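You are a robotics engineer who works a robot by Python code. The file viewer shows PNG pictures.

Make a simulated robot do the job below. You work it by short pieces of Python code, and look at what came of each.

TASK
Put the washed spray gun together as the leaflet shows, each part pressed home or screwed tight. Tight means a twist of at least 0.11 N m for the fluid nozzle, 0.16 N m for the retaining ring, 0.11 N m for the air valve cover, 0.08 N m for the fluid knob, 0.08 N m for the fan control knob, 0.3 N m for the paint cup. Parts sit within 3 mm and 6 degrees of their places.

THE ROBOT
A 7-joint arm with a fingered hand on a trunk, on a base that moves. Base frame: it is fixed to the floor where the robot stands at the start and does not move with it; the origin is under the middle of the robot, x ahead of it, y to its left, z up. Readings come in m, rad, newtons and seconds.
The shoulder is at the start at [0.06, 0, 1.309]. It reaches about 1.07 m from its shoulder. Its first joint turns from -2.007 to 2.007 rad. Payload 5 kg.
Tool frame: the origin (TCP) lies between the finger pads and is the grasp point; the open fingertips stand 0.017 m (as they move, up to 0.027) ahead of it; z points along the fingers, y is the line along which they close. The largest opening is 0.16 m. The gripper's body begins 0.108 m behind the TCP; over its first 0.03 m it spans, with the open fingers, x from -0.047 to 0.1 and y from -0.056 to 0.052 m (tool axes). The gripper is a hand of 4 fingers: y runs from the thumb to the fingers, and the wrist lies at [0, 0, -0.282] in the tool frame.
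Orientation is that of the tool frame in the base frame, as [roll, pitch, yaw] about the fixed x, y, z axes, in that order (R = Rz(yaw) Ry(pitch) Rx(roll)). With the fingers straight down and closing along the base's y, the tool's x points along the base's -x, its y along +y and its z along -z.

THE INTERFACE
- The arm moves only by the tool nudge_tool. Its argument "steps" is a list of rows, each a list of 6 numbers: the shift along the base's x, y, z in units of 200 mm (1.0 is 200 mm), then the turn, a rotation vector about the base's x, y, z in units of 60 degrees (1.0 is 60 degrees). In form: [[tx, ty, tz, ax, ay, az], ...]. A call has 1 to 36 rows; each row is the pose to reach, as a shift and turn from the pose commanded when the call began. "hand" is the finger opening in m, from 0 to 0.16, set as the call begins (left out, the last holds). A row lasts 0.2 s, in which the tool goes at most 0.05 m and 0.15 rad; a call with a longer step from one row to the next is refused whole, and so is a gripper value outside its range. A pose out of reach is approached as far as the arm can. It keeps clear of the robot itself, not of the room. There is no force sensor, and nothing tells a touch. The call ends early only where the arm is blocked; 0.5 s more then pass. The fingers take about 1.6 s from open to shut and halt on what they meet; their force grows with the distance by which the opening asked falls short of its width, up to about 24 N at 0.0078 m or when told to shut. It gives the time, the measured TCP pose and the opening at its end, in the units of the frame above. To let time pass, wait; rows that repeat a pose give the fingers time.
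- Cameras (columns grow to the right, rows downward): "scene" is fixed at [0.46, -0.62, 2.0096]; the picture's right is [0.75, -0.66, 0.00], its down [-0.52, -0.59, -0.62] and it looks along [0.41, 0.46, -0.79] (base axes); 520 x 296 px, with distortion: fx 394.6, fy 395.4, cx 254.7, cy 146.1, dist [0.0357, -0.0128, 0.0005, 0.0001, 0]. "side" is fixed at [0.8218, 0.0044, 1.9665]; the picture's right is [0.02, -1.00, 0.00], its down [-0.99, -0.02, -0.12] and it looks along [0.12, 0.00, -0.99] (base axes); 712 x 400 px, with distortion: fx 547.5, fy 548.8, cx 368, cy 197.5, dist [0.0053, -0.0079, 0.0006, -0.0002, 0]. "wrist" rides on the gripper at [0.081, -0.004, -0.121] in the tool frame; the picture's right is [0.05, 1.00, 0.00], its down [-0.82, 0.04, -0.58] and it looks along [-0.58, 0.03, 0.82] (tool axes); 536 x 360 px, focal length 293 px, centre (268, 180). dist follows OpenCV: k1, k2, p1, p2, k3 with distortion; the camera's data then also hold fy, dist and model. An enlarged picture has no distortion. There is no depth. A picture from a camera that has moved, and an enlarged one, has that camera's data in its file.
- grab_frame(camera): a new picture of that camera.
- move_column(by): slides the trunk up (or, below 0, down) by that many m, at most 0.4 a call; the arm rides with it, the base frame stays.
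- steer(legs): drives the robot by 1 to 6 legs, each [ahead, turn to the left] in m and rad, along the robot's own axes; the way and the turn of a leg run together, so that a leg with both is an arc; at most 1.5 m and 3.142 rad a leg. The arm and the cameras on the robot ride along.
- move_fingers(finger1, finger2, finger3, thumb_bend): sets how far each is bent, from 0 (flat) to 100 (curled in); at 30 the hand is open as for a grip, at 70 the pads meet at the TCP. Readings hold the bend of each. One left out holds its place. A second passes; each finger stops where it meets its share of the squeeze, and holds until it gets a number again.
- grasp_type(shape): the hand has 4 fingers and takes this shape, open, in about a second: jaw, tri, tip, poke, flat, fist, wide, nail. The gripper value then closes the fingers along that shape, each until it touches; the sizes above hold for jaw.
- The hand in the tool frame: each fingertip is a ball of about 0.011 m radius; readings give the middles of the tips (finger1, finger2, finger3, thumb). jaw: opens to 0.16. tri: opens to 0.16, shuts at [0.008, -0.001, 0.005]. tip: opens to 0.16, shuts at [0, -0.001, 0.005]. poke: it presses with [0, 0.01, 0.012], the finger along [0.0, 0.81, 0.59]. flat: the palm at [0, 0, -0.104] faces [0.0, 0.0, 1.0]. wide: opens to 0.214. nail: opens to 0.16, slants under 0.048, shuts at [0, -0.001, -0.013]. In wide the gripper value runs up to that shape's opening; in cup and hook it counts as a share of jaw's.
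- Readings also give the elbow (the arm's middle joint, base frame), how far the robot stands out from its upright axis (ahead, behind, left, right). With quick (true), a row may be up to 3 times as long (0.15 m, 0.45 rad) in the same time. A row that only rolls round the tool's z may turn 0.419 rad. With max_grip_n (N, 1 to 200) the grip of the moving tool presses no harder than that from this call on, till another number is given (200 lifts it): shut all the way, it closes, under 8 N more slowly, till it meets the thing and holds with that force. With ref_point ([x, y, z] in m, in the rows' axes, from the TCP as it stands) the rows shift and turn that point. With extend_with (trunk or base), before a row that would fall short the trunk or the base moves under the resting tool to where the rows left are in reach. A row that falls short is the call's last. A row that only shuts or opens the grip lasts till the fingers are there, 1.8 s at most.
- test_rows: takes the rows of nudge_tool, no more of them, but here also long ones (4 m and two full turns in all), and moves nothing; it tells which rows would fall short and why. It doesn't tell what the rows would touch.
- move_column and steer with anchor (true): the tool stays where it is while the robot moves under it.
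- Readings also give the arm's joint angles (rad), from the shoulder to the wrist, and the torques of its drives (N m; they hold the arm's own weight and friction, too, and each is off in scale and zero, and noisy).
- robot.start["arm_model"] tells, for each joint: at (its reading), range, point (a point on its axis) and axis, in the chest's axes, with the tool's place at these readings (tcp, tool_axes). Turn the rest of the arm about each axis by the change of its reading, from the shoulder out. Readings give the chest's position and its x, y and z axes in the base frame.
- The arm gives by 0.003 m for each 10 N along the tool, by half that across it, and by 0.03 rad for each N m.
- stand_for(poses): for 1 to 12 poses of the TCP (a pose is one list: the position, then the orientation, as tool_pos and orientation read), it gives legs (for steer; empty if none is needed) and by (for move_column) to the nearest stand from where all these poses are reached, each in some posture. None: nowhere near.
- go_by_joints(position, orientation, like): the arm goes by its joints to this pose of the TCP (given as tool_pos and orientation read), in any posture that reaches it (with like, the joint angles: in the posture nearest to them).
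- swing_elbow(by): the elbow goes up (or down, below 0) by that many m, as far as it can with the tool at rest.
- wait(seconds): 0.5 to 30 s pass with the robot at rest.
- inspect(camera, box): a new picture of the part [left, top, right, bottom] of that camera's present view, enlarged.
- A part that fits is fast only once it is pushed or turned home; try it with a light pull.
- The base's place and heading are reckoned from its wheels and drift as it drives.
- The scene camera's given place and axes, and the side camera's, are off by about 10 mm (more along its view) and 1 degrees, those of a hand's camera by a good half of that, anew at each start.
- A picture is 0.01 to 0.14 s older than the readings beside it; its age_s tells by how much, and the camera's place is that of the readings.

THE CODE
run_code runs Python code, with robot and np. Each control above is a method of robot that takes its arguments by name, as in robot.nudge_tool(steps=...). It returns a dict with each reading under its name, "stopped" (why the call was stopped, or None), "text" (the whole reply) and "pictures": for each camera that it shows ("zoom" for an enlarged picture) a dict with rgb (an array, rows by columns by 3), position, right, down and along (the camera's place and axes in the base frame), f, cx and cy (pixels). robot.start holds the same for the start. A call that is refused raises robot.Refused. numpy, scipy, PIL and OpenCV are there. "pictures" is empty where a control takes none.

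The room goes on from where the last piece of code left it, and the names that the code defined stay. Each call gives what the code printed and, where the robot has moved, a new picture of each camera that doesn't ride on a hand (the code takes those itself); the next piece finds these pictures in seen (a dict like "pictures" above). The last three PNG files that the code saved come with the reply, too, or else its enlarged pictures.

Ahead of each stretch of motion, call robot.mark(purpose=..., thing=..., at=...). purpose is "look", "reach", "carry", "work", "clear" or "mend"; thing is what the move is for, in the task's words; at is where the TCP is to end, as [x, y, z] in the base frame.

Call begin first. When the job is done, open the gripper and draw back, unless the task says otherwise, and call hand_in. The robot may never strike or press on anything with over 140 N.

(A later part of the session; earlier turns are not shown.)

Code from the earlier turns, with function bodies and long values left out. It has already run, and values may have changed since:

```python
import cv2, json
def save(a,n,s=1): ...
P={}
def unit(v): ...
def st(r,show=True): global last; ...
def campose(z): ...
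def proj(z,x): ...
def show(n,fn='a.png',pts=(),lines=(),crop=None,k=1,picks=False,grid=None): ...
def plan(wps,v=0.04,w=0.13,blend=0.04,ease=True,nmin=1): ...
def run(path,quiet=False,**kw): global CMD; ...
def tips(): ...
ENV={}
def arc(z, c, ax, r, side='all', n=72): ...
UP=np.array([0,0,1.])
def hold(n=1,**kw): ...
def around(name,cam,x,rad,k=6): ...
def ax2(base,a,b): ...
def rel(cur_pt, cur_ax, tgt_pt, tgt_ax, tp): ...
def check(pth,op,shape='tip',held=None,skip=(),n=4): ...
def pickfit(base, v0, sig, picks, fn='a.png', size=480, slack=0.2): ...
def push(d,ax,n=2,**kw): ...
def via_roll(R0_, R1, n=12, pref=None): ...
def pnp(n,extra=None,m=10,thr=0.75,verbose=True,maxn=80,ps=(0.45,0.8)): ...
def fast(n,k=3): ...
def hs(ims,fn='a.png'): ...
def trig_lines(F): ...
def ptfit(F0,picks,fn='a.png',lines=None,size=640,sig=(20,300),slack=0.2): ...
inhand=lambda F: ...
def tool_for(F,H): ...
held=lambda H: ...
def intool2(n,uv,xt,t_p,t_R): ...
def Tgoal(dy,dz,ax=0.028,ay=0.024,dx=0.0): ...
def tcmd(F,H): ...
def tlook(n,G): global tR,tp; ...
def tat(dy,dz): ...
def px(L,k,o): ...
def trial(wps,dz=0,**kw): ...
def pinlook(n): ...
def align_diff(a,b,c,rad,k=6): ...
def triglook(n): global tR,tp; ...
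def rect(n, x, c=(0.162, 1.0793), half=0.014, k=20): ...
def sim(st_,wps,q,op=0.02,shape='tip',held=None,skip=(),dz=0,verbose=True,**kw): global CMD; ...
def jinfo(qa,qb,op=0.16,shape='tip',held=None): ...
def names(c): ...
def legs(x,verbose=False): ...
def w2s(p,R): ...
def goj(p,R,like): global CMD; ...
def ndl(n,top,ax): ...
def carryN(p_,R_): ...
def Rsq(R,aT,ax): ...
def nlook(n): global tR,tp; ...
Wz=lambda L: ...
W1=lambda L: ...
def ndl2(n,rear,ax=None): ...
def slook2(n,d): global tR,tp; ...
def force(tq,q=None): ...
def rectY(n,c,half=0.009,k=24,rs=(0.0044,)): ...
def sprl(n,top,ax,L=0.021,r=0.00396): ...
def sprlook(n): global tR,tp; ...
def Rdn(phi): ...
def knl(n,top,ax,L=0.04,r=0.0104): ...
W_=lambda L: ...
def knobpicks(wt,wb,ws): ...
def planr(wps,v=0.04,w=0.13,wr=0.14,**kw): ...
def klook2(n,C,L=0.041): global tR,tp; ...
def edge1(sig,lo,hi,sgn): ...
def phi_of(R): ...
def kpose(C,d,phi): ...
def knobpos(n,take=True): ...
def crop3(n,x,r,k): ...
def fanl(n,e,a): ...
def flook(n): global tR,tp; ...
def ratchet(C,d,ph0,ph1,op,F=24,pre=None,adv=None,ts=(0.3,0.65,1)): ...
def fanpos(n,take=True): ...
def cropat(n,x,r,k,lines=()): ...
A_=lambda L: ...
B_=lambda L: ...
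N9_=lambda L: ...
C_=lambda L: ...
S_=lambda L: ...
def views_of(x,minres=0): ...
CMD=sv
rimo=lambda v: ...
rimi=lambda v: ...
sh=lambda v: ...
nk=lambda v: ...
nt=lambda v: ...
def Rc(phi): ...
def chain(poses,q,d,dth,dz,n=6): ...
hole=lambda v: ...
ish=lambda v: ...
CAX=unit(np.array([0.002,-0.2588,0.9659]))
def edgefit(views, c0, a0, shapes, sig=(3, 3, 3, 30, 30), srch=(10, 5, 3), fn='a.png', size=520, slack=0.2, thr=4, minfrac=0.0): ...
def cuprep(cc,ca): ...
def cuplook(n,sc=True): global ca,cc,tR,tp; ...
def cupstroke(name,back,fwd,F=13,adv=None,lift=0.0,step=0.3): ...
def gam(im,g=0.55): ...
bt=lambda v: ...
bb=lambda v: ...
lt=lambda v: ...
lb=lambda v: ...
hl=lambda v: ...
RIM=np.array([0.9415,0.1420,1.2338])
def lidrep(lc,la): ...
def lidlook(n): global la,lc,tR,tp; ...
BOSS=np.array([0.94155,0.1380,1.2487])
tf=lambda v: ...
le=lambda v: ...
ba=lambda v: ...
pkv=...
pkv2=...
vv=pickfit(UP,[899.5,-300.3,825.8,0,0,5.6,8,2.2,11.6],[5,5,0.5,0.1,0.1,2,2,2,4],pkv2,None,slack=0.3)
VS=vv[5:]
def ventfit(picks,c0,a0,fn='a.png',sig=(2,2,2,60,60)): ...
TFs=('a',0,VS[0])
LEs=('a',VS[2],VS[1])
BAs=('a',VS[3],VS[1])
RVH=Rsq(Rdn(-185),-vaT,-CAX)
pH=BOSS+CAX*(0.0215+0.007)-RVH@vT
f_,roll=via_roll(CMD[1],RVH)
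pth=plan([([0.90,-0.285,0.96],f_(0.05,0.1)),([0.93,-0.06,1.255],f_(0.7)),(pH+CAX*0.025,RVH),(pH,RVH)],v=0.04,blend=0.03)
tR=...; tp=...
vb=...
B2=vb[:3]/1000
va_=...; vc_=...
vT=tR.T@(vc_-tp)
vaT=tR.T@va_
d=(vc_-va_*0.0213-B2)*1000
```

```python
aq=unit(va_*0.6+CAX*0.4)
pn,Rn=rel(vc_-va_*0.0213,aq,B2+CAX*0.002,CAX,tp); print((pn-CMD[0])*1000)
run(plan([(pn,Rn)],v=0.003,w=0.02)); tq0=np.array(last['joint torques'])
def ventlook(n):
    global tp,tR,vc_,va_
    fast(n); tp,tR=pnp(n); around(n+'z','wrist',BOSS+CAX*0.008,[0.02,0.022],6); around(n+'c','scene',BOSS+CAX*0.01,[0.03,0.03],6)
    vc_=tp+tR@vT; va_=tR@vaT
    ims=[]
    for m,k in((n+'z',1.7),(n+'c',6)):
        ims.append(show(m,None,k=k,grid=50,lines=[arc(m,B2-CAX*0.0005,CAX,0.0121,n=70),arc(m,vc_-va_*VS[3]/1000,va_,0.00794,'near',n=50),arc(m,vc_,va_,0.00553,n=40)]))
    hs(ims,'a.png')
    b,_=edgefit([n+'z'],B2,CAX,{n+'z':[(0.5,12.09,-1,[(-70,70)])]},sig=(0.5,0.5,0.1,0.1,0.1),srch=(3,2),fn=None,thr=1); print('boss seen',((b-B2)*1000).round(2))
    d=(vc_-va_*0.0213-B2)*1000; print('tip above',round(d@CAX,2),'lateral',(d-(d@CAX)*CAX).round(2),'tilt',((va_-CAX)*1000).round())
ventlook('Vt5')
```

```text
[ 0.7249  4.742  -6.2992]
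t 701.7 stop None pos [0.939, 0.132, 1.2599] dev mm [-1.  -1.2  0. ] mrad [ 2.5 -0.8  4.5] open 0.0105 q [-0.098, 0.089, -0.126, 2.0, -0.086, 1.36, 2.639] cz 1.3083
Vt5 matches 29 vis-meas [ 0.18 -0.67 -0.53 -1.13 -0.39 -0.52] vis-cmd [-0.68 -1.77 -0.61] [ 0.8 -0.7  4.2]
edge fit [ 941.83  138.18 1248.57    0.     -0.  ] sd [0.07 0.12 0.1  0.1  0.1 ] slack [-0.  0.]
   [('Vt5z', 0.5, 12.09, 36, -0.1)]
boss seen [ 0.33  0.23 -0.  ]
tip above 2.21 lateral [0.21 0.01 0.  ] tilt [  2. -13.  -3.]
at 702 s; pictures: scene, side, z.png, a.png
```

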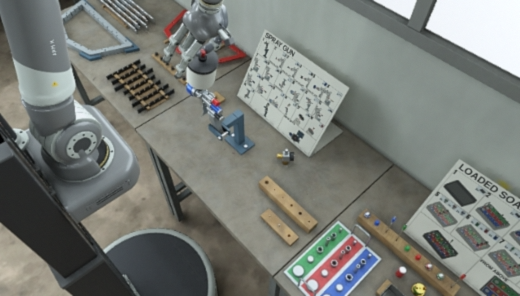

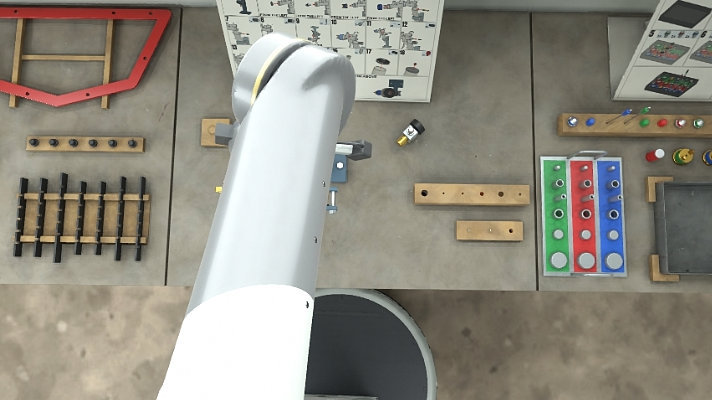

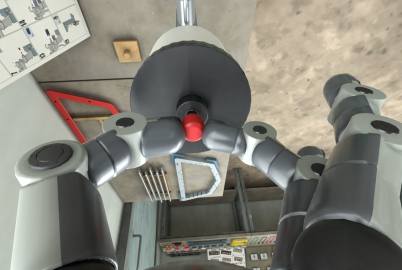

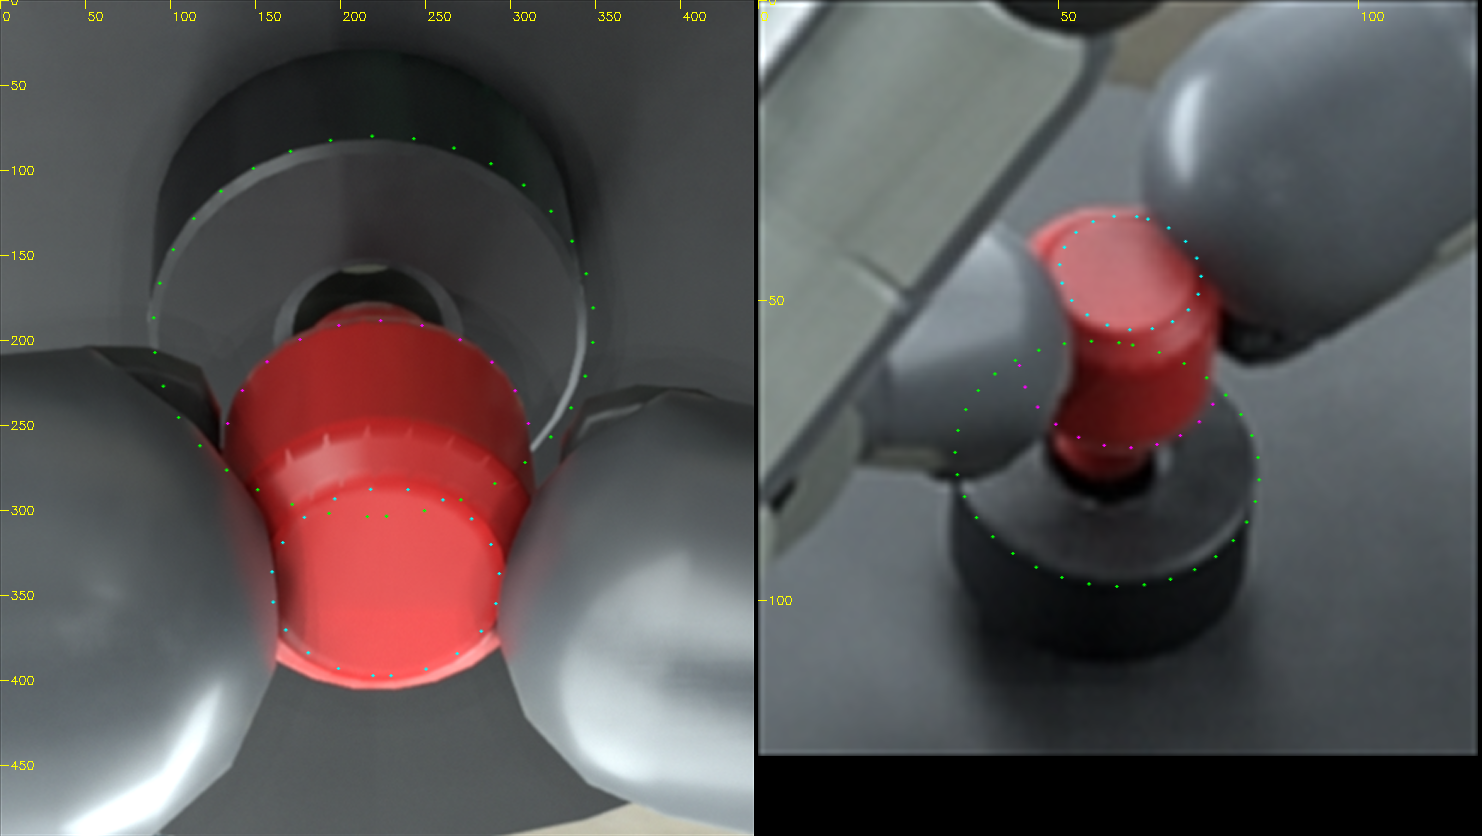

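```python
robot.mark(purpose='work',thing='vent plug',at=list(CMD[0]-CAX*0.013))
pn=CMD[0]+np.array([0.0001,0.0002,0])
run([(pn-CAX*d/1000,CMD[1]) for d in(2,5,8,11,13.5)]); tips(); print(force(np.array(last['joint torques'])-tq0))
ventlook('Vt6')
```

```text
t 703.0 stop None pos [0.9393, 0.1362, 1.2479] dev mm [-0.8 -0.7  1.1] mrad [ 1.3 -3.6  4.7] open 0.0108 q [-0.103, 0.101, -0.122, 2.016, -0.066, 1.323, 2.649] cz 1.3084
tips [[0.0303, 0.0944, 0.0043], [-0.0003, 0.0143, -0.0122], [-0.0307, 0.0948, 0.0048], [0.0008, -0.0185, -0.0145]] bend [27.0, 73.0, 27.0, 57.0] open 0.0108
(array([ 0.8,  2.4, -4.5]), array([-0.05, -0.08,  0.02,  0.07, -0.06, -0.16,  0.01]))
Vt6 matches 30 vis-meas [-0.36 -0.61  0.06 -0.76  0.65 -1.19] vis-cmd [-0.66 -2.51  1.35] [ 0.5 -2.9  3.8]
edge fit [ 941.72  138.18 1248.57   -0.     -0.  ] sd [0.07 0.12 0.1  0.1  0.1 ] slack [-0.  0.]
   [('Vt6z', 0.5, 12.09, 30, -0.0)]
boss seen [ 0.22  0.23 -0.  ]
tip above -9.26 lateral [ 0.34 -0.01 -0.  ] tilt [  0. -12.  -3.]
at 703 s; pictures: scene, side, z.png, a.png
```

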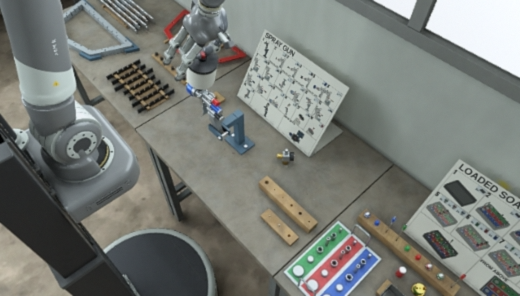

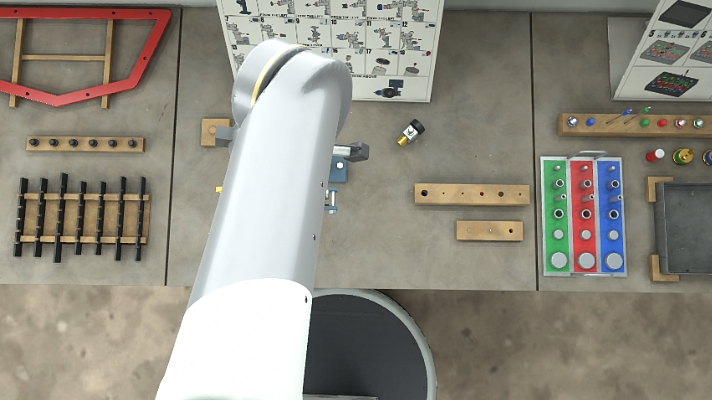

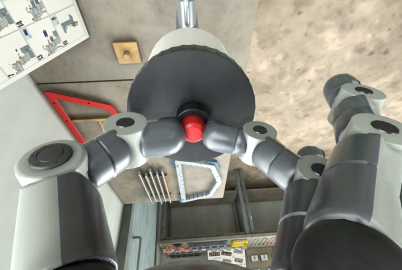

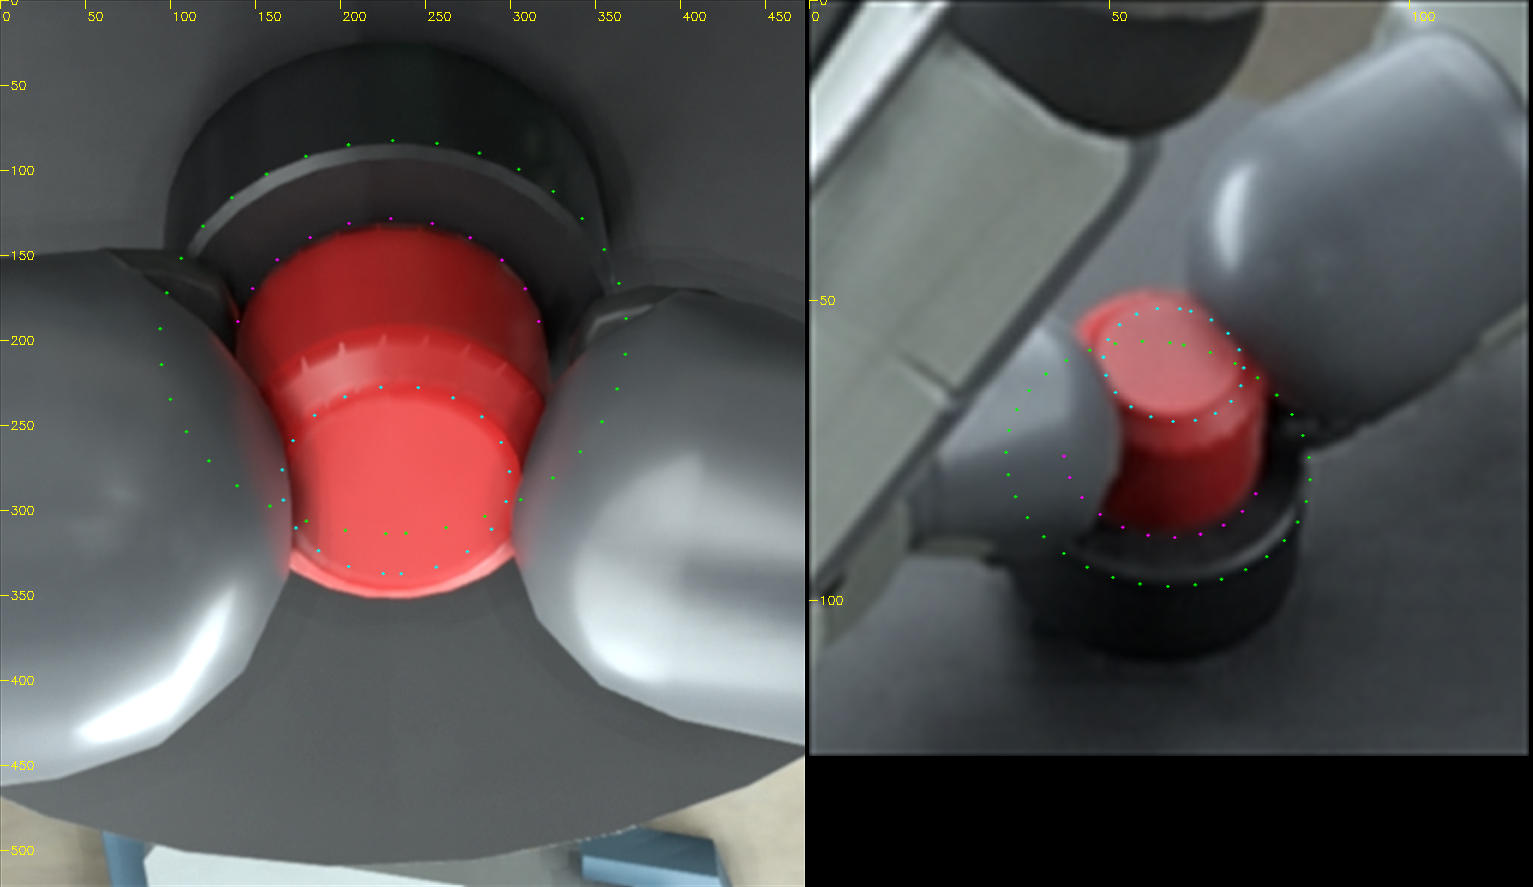

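```python
def ventgap(n):
    m=n+'z'
    b,_=edgefit([m],B2,CAX,{m:[(0.5,12.09,-1,[(-50,50)])]},sig=(0.5,0.5,0.1,0.1,0.1),srch=(2,2),fn=None,thr=1)
    R_=P[m]['rgb'].astype(float); red=R_[...,0]-R_[...,1]; sv=P[m]['rgb']; P[m]['rgb']=np.clip(np.repeat(red[...,None],3,2),0,255).astype(np.uint8)
    try: c,_=edgefit([m],b+CAX*0.0005,CAX,{m:[(0,7.94,-1,[(-55,55)])]},sig=(0.5,0.5,0.5,0.1,0.1),srch=(3,2),fn=None,thr=1)
    finally: P[m]['rgb']=sv
    o,d=campose(m)[0],None; u=unit(o-b); u=unit(u-(u@CAX)*CAX); e=c+u*0.00794; d=unit(e-o); t=((b+u*0.00794-o)@u)/(d@u); g=(o+d*t-b)@CAX
    print(n,'gap mm',round(g*1000,2),'side',round(((c-b)@np.cross(CAX,u))*1000,2))
ventgap('Vt6')
push(2.3,-CAX,2,max_grip_n=11); tips(); print(force(np.array(last['joint torques'])-tq0))
ventlook('Vt7'); ventgap('Vt7')
```

```text
edge fit [ 941.7   138.17 1248.57    0.     -0.  ] sd [0.07 0.13 0.1  0.1  0.1 ] slack [-0.  0.]
   [('Vt6z', 0.5, 12.09, 26, -0.0)]
edge fit [ 941.65  137.86 1249.21   -0.      0.  ] sd [0.08 0.39 0.39 0.1  0.1 ] slack [0. 0.]
   [('Vt6z', 0, 7.94, 28, 0.0)]
Vt6 gap mm 0.47 side -0.06
t 703.7 stop None pos [0.9406, 0.1358, 1.2478] dev mm [ 0.5 -1.7  3.2] mrad [ 2.  -6.5  3.9] open 0.0113 q [-0.103, 0.101, -0.122, 2.018, -0.065, 1.316, 2.649] cz 1.3086
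tips [[0.0306, 0.0939, 0.0048], [-0.0003, 0.0143, -0.0122], [-0.0299, 0.0945, 0.0043], [0.0008, -0.0185, -0.0145]] bend [27.0, 73.0, 27.0, 57.0] open 0.0113
(array([ 0.9,  2.5, -9.2]), array([-0.08,  0.05, -0.22, -0.01,  0.2 ,  0.1 ,  0.06]))
Vt7 matches 31 vis-meas [-0.39 -0.36 -0.11 -0.51  0.66 -0.68] vis-cmd [-0.24 -3.24  2.89] [ 0.6 -6.3  3.9]
edge fit [ 941.66  137.91 1248.56    0.     -0.  ] sd [0.07 0.12 0.1  0.1  0.1 ] slack [-0. -0.]
   [('Vt7z', 0.5, 12.09, 30, -0.0)]
boss seen [ 0.16 -0.05 -0.01]
tip above -9.87 lateral [ 0.79 -0.3  -0.08] tilt [ -3. -12.  -3.]
edge fit [ 941.66  137.91 1248.56    0.     -0.  ] sd [0.07 0.13 0.1  0.1  0.1 ] slack [-0. -0.]
   [('Vt7z', 0.5, 12.09, 26, -0.0)]
edge fit [ 941.6   137.56 1249.19   -0.      0.  ] sd [0.08 0.41 0.4  0.1  0.1 ] slack [ 0. -0.]
   [('Vt7z', 0, 7.94, 28, 0.3)]
Vt7 gap mm 0.41 side -0.07
at 704 s; pictures: scene, side, z.png, a.png
```

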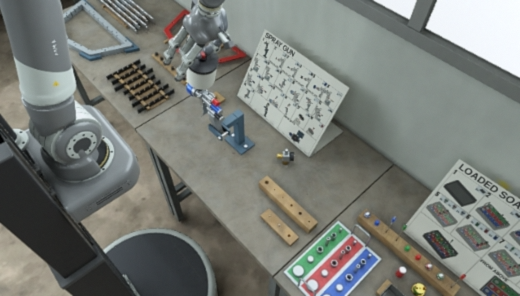

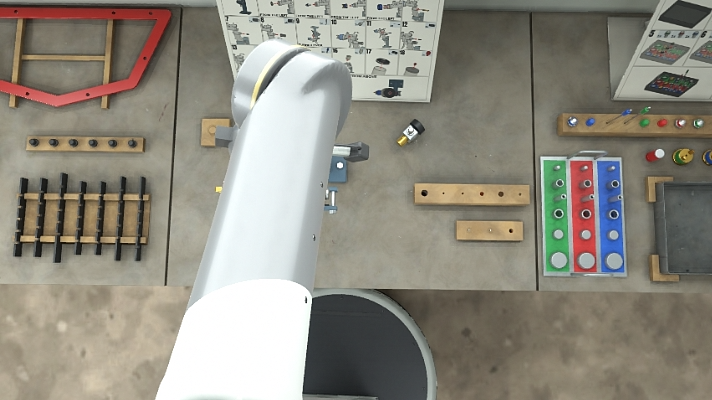

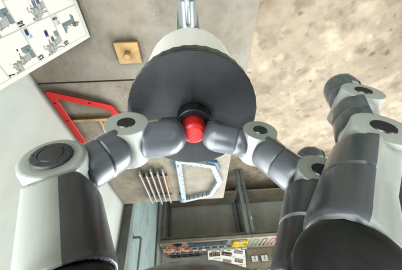

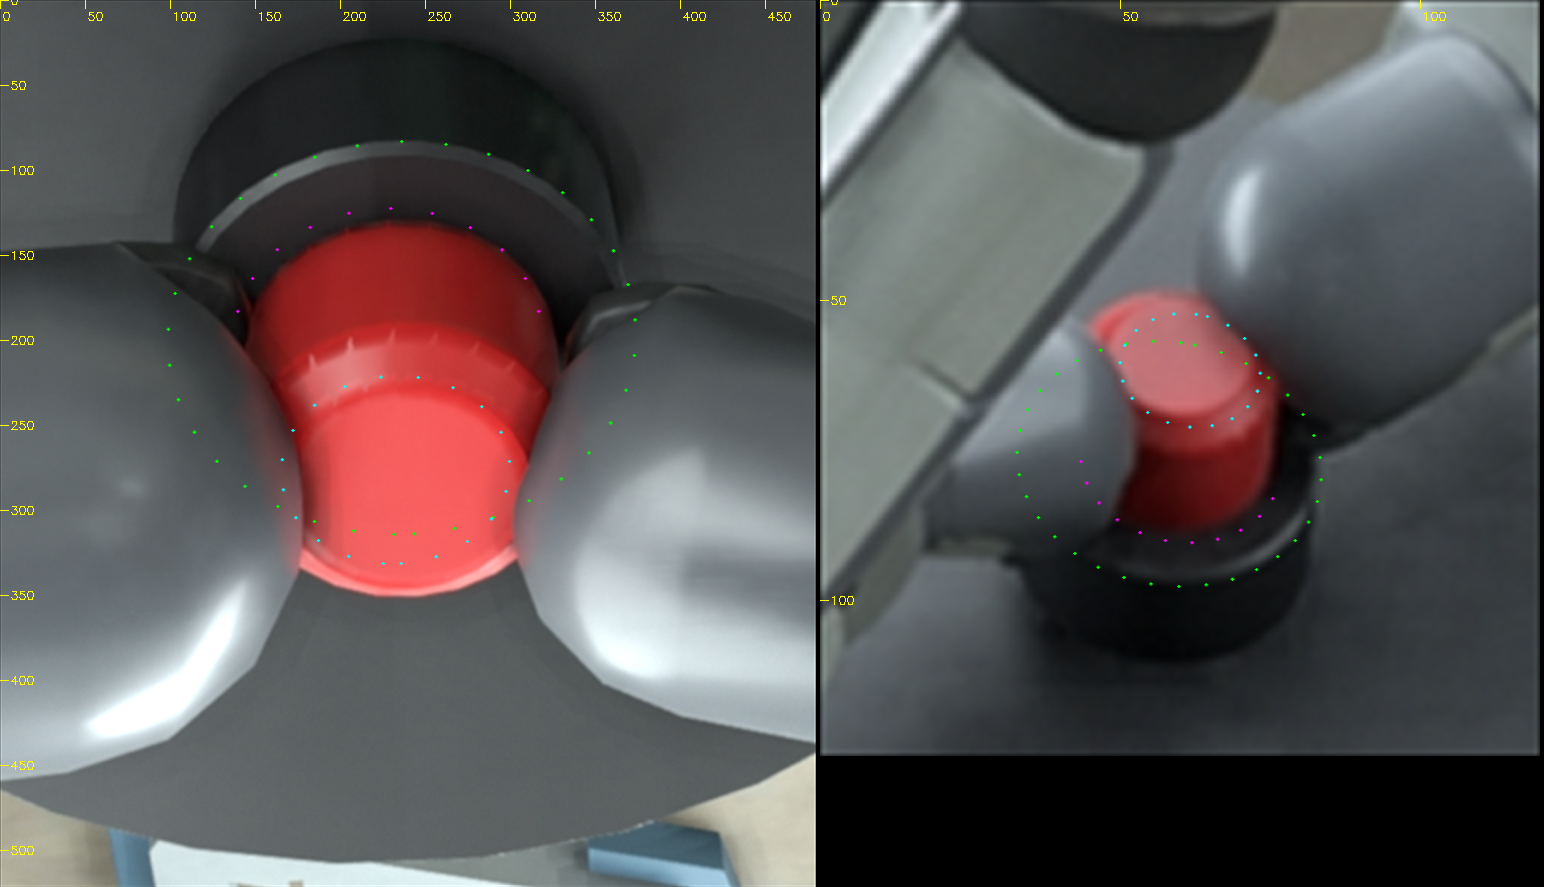

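```python
push(5.4,CAX,3); tips(); print(force(np.array(last['joint torques'])-tq0))
ventlook('Vt8'); ventgap('Vt8')
```

```text
t 704.6 stop None pos [0.9403, 0.1352, 1.2503] dev mm [ 0.2 -0.9  0.5] mrad [ 2.3 -2.7  3.9] open 0.0099 q [-0.101, 0.099, -0.124, 2.016, -0.068, 1.326, 2.648] cz 1.3078
tips [[0.0306, 0.0938, 0.0045], [-0.0003, 0.0143, -0.0122], [-0.0299, 0.0945, 0.0043], [0.0008, -0.0185, -0.0145]] bend [27.0, 73.0, 27.0, 57.0] open 0.0099
(array([ 0.7,  0.6, -0.6]), array([ 0.08,  0.17, -0.1 , -0.13,  0.16,  0.33, -0.01]))
Vt8 matches 29 vis-meas [-0.46 -1.15 -0.42 -1.68  0.37 -0.01] vis-cmd [-0.11 -1.71 -0.59] [ 0.4 -1.9  4.2]
edge fit [ 941.99  138.53 1248.59    0.      0.  ] sd [0.07 0.13 0.1  0.1  0.1 ] slack [-0.    0.01]
   [('Vt8z', 0.5, 12.09, 33, -0.1)]
boss seen [0.49 0.58 0.02]
tip above -8.24 lateral [0.9  0.25 0.07] tilt [  1. -12.  -3.]
edge fit [ 942.02  138.54 1248.58    0.      0.  ] sd [0.07 0.13 0.1  0.1  0.1 ] slack [-0.    0.01]
   [('Vt8z', 0.5, 12.09, 26, -0.1)]
edge fit [ 941.96  138.2  1249.27   -0.      0.  ] sd [0.08 0.42 0.42 0.1  0.1 ] slack [0. 0.]
   [('Vt8z', 0, 7.94, 28, 0.5)]
Vt8 gap mm 0.5 side -0.07
at 705 s; pictures: scene, side, z.png, a.png
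```

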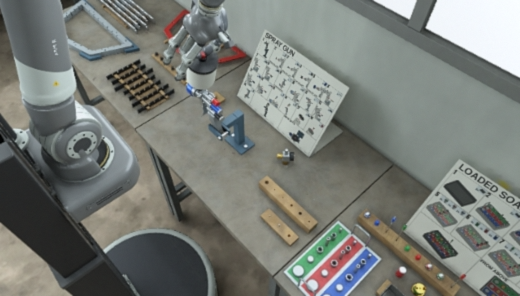

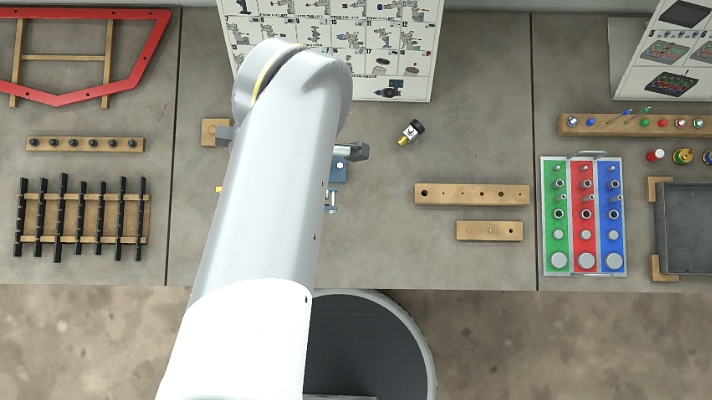

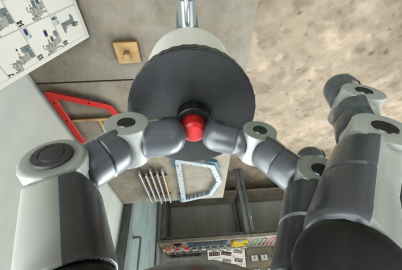

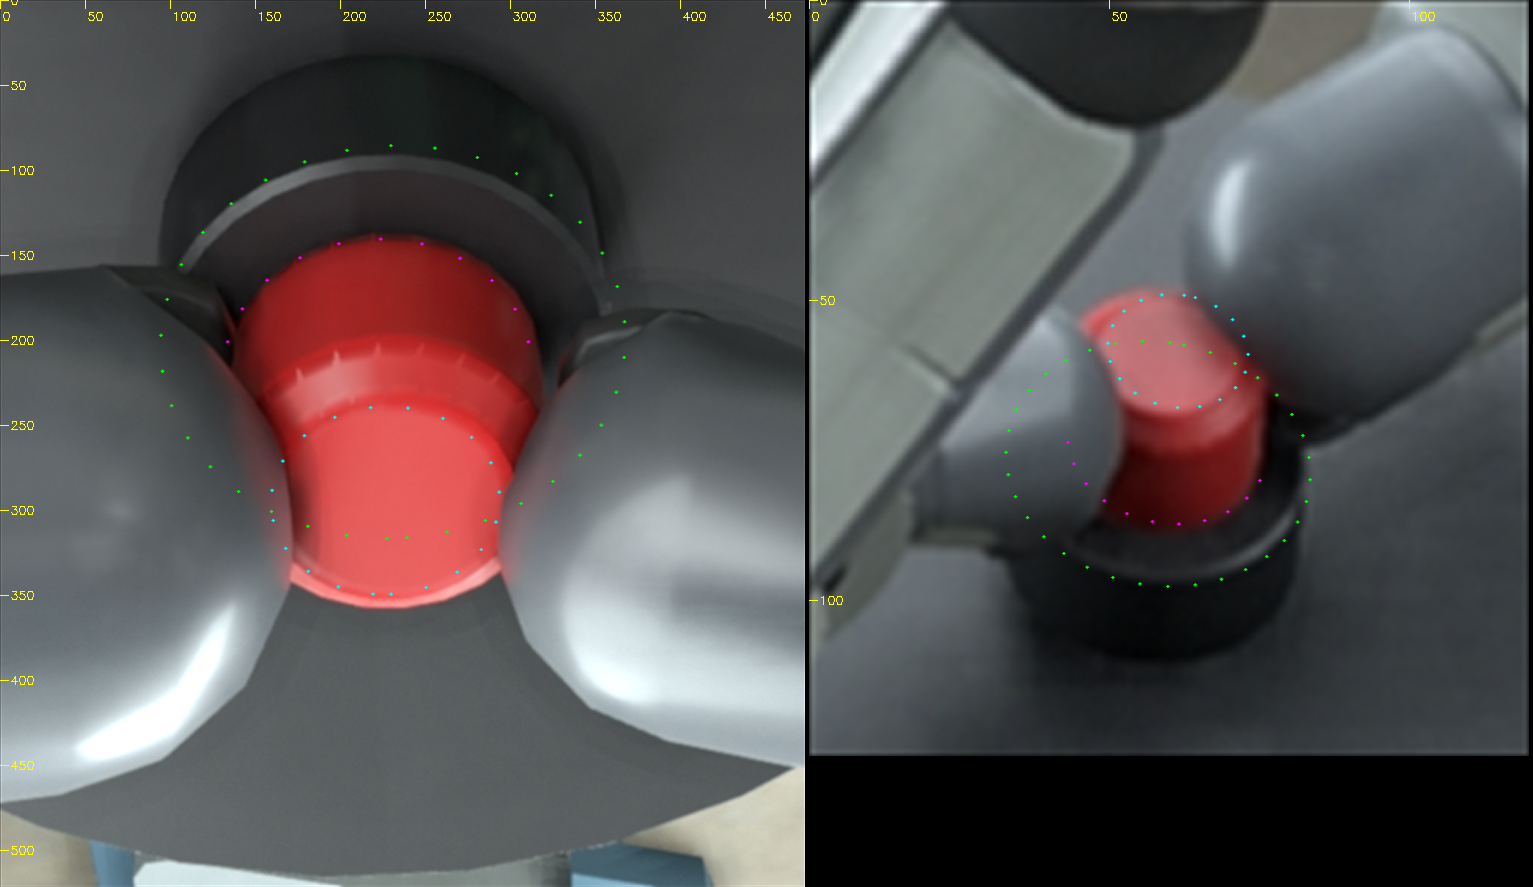

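```python
push(1.2,CAX,1); tips(); print(force(np.array(last['joint torques'])-tq0))
ventlook('Vt9'); ventgap('Vt9')
```

```text
t 705.0 stop None pos [0.9403, 0.1351, 1.2507] dev mm [ 0.2 -0.7 -0.3] mrad [ 1.3 -2.6  5.9] open 0.0096 q [-0.101, 0.099, -0.124, 2.014, -0.07, 1.328, 2.646] cz 1.3078
tips [[0.0306, 0.0938, 0.0045], [-0.0003, 0.0143, -0.0122], [-0.0299, 0.0945, 0.0043], [0.0008, -0.0185, -0.0145]] bend [27.0, 73.0, 27.0, 57.0] open 0.0096
(array([-0.2,  0.5,  2. ]), array([ 0.18, -0.  ,  0.11,  0.02,  0.12, -0.  , -0.03]))
Vt9 matches 28 vis-meas [-0.54 -0.93 -0.49 -1.3   0.79 -0.89] vis-cmd [-0.2  -1.27 -1.46] [ 0.4 -1.   4.5]
edge fit [ 941.93  138.66 1248.59    0.      0.  ] sd [0.07 0.13 0.1  0.1  0.1 ] slack [-0.    0.01]
   [('Vt9z', 0.5, 12.09, 25, -0.0)]
boss seen [0.43 0.71 0.02]
tip above -7.99 lateral [0.8  0.45 0.12] tilt [  2. -12.  -3.]
edge fit [ 941.96  138.68 1248.58    0.      0.  ] sd [0.07 0.13 0.1  0.1  0.1 ] slack [-0.    0.01]
   [('Vt9z', 0.5, 12.09, 26, -0.0)]
edge fit [ 941.92  138.34 1249.25   -0.      0.  ] sd [0.08 0.41 0.41 0.1  0.1 ] slack [0. 0.]
   [('Vt9z', 0, 7.94, 28, 0.5)]
Vt9 gap mm 0.47 side -0.05
at 705 s; pictures: scene, side, z.png, a.png
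```

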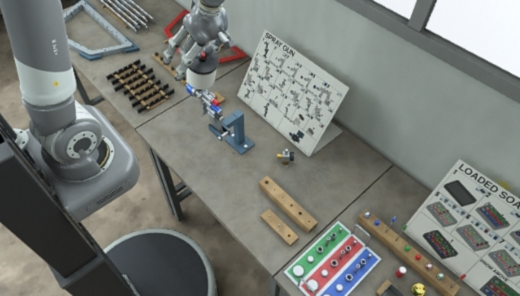

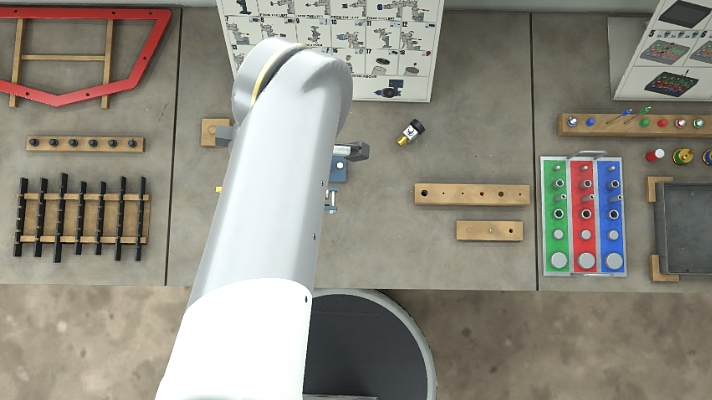

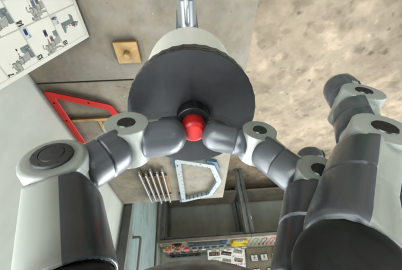

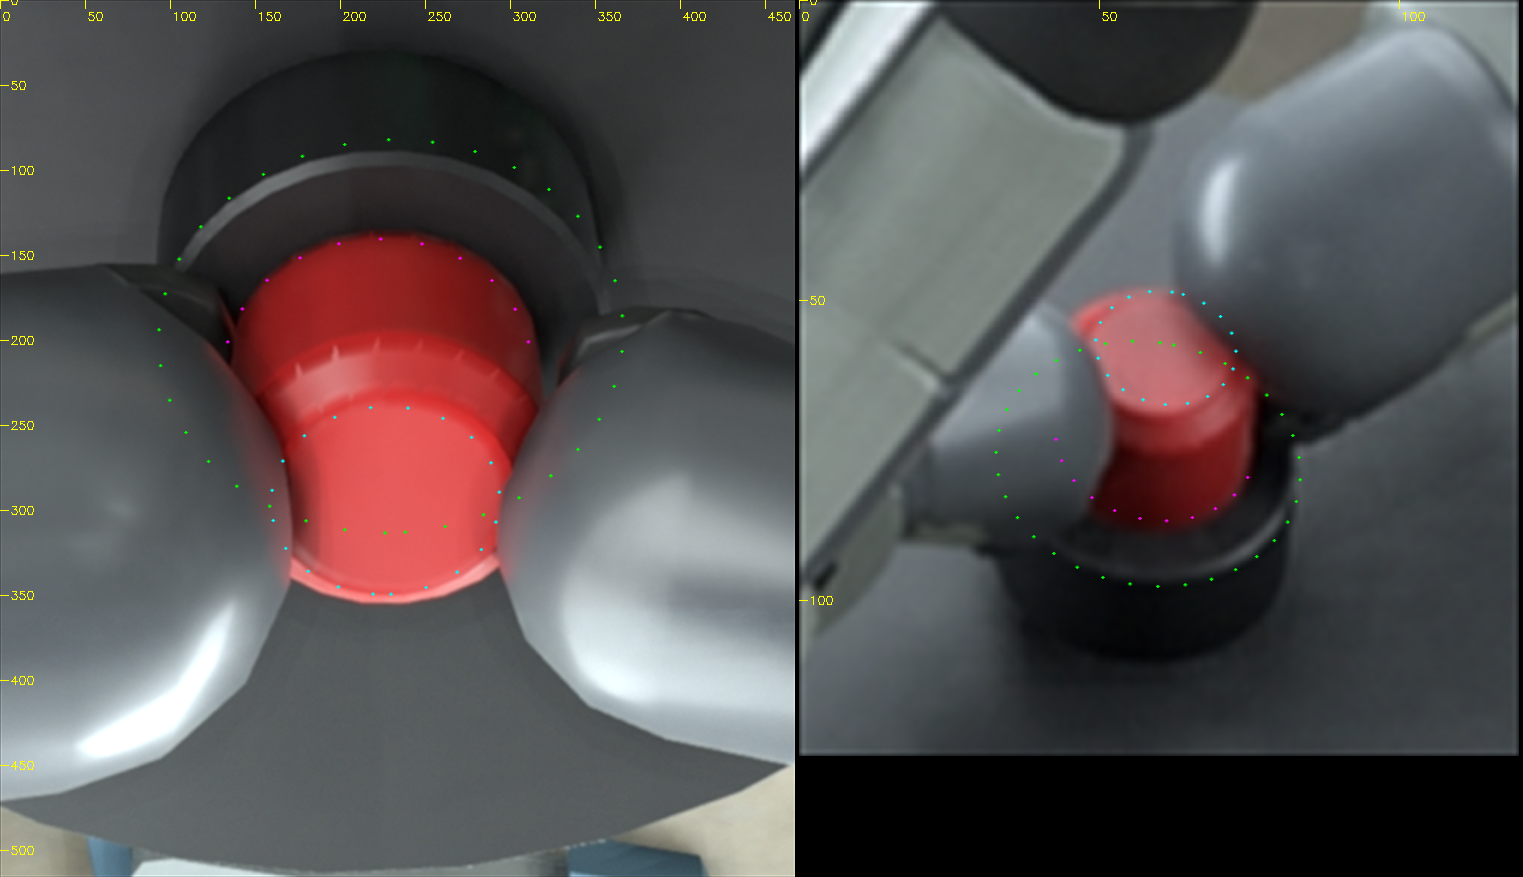

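```python
robot.mark(purpose='clear',thing='vent plug',at=list(CMD[0]+CAX*0.04))
hold(1,hand=0.034); tips()
ventlook('Vt10'); ventgap('Vt10')
xr=np.array([1.098,-0.083,0.84])
around('Rg0s','side',xr,[0.045,0.045],6); around('Rg0c','scene',xr,[0.05,0.05],6)
hs([show('Rg0s',None,k=3,grid=20),show('Rg0c',None,k=4.5,grid=20)],'b.png')
def bestviews(x,lo=80):
    o=[]
    for n,z in P.items():
        try:
            if z['cam']!='wrist' or z['rgb'].shape[1]<1500: continue
            p,R=campose(z); c=(x-p)@R; uv=proj(n,x)
            if c[2]>0 and lo<uv[0]<1608-lo and lo<uv[1]<1080-lo: o.append((n,int(np.degrees(np.arcsin((p-x)[2]/np.linalg.norm(p-x)))),float(np.linalg.norm(p-x).round(2)),int(np.degrees(np.arctan2((p-x)[1],(p-x)[0])))))
        except Exception as e: pass
    return sorted(o,key=lambda a:a[2])
o=bestviews(xr); print(o[:18])
ims=[cv2.resize(cropat(n,xr,[0.06*879/D,0.06*879/D],320/(0.12*879/D)),(320,320)) for n,_,D,_ in o[:18]]
save(np.vstack([np.hstack(ims[i:i+6]) for i in(0,6,12)]),'c.png')
```

```text
t 706.7 stop None pos [0.9397, 0.135, 1.2499] dev mm [-0.4 -0.8 -1.1] mrad [ 1.3 -2.6  5.9] open 0.0337 q [-0.103, 0.099, -0.124, 2.012, -0.07, 1.332, 2.648] cz 1.3079
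tips [[0.0294, 0.1235, -0.0136], [0.0, 0.0269, -0.012], [-0.0306, 0.1241, -0.0147], [0.0004, -0.0313, -0.0142]] bend [2.0, 66.0, 2.0, 51.0] open 0.0337
Vt10 matches 29 vis-meas [-0.15 -0.05 -0.46 -0.05  0.7  -1.6 ] vis-cmd [-0.17 -1.28 -0.77] [ 0.7 -1.   4.4]
edge fit [ 941.76  138.25 1248.55    0.     -0.  ] sd [0.07 0.13 0.1  0.1  0.1 ] slack [-0. -0.]
   [('Vt10z', 0.5, 12.09, 35, -0.0)]
boss seen [ 0.26  0.3  -0.02]
tip above -7.33 lateral [0.82 0.61 0.16] tilt [  2. -12.  -3.]
edge fit [ 941.78  138.21 1248.58    0.     -0.  ] sd [0.07 0.12 0.1  0.1  0.1 ] slack [-0.  0.]
   [('Vt10z', 0.5, 12.09, 26, -0.0)]
edge fit [ 941.73  137.88 1249.22   -0.      0.  ] sd [0.08 0.4  0.41 0.1  0.1 ] slack [0. 0.]
   [('Vt10z', 0, 7.94, 28, 0.2)]
Vt10 gap mm 0.45 side -0.05
[('F2', 40, 0.2, 175), ('F1', 45, 0.22, 176), ('F4', 45, 0.22, 176), ('B2', 38, 0.23, -140), ('B1', 42, 0.25, -140), ('B4', 45, 0.26, -141), ('Ld1', 25, 0.28, -49), ('Ld3', 26, 0.28, -48), ('Ld4', 26, 0.28, -48), ('N2', 46, 0.3, -162), ('G3', 37, 0.3, -109), ('N4', 52, 0.34, -163), ('Fl1', 26, 0.34, -112), ('D1', 25, 0.35, 169), ('S1', 24, 0.37, -148), ('S4', 24, 0.37, -148), ('N1', 55, 0.37, -163), ('M1', 47, 0.41, -162)]
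F2 origin [681. 481.]
F1 origin [699. 415.]
F4 origin [702. 420.]
B2 origin [ 14. 424.]
B1 origin [ 98. 375.]
B4 origin [120. 338.]
Ld1 origin [136. 794.]
Ld3 origin [145. 787.]
Ld4 origin [145. 788.]
N2 origin [1160.  286.]
G3 origin [-92. 393.]
N4 origin [1106.  232.]
Fl1 origin [192. 817.]
D1 origin [985. 846.]
S1 origin [1124.  844.]
S4 origin [1127.  840.]
N1 origin [1075.  199.]
M1 origin [683. 508.]
at 707 s; pictures: scene, side, a.png, b.png, c.png
```

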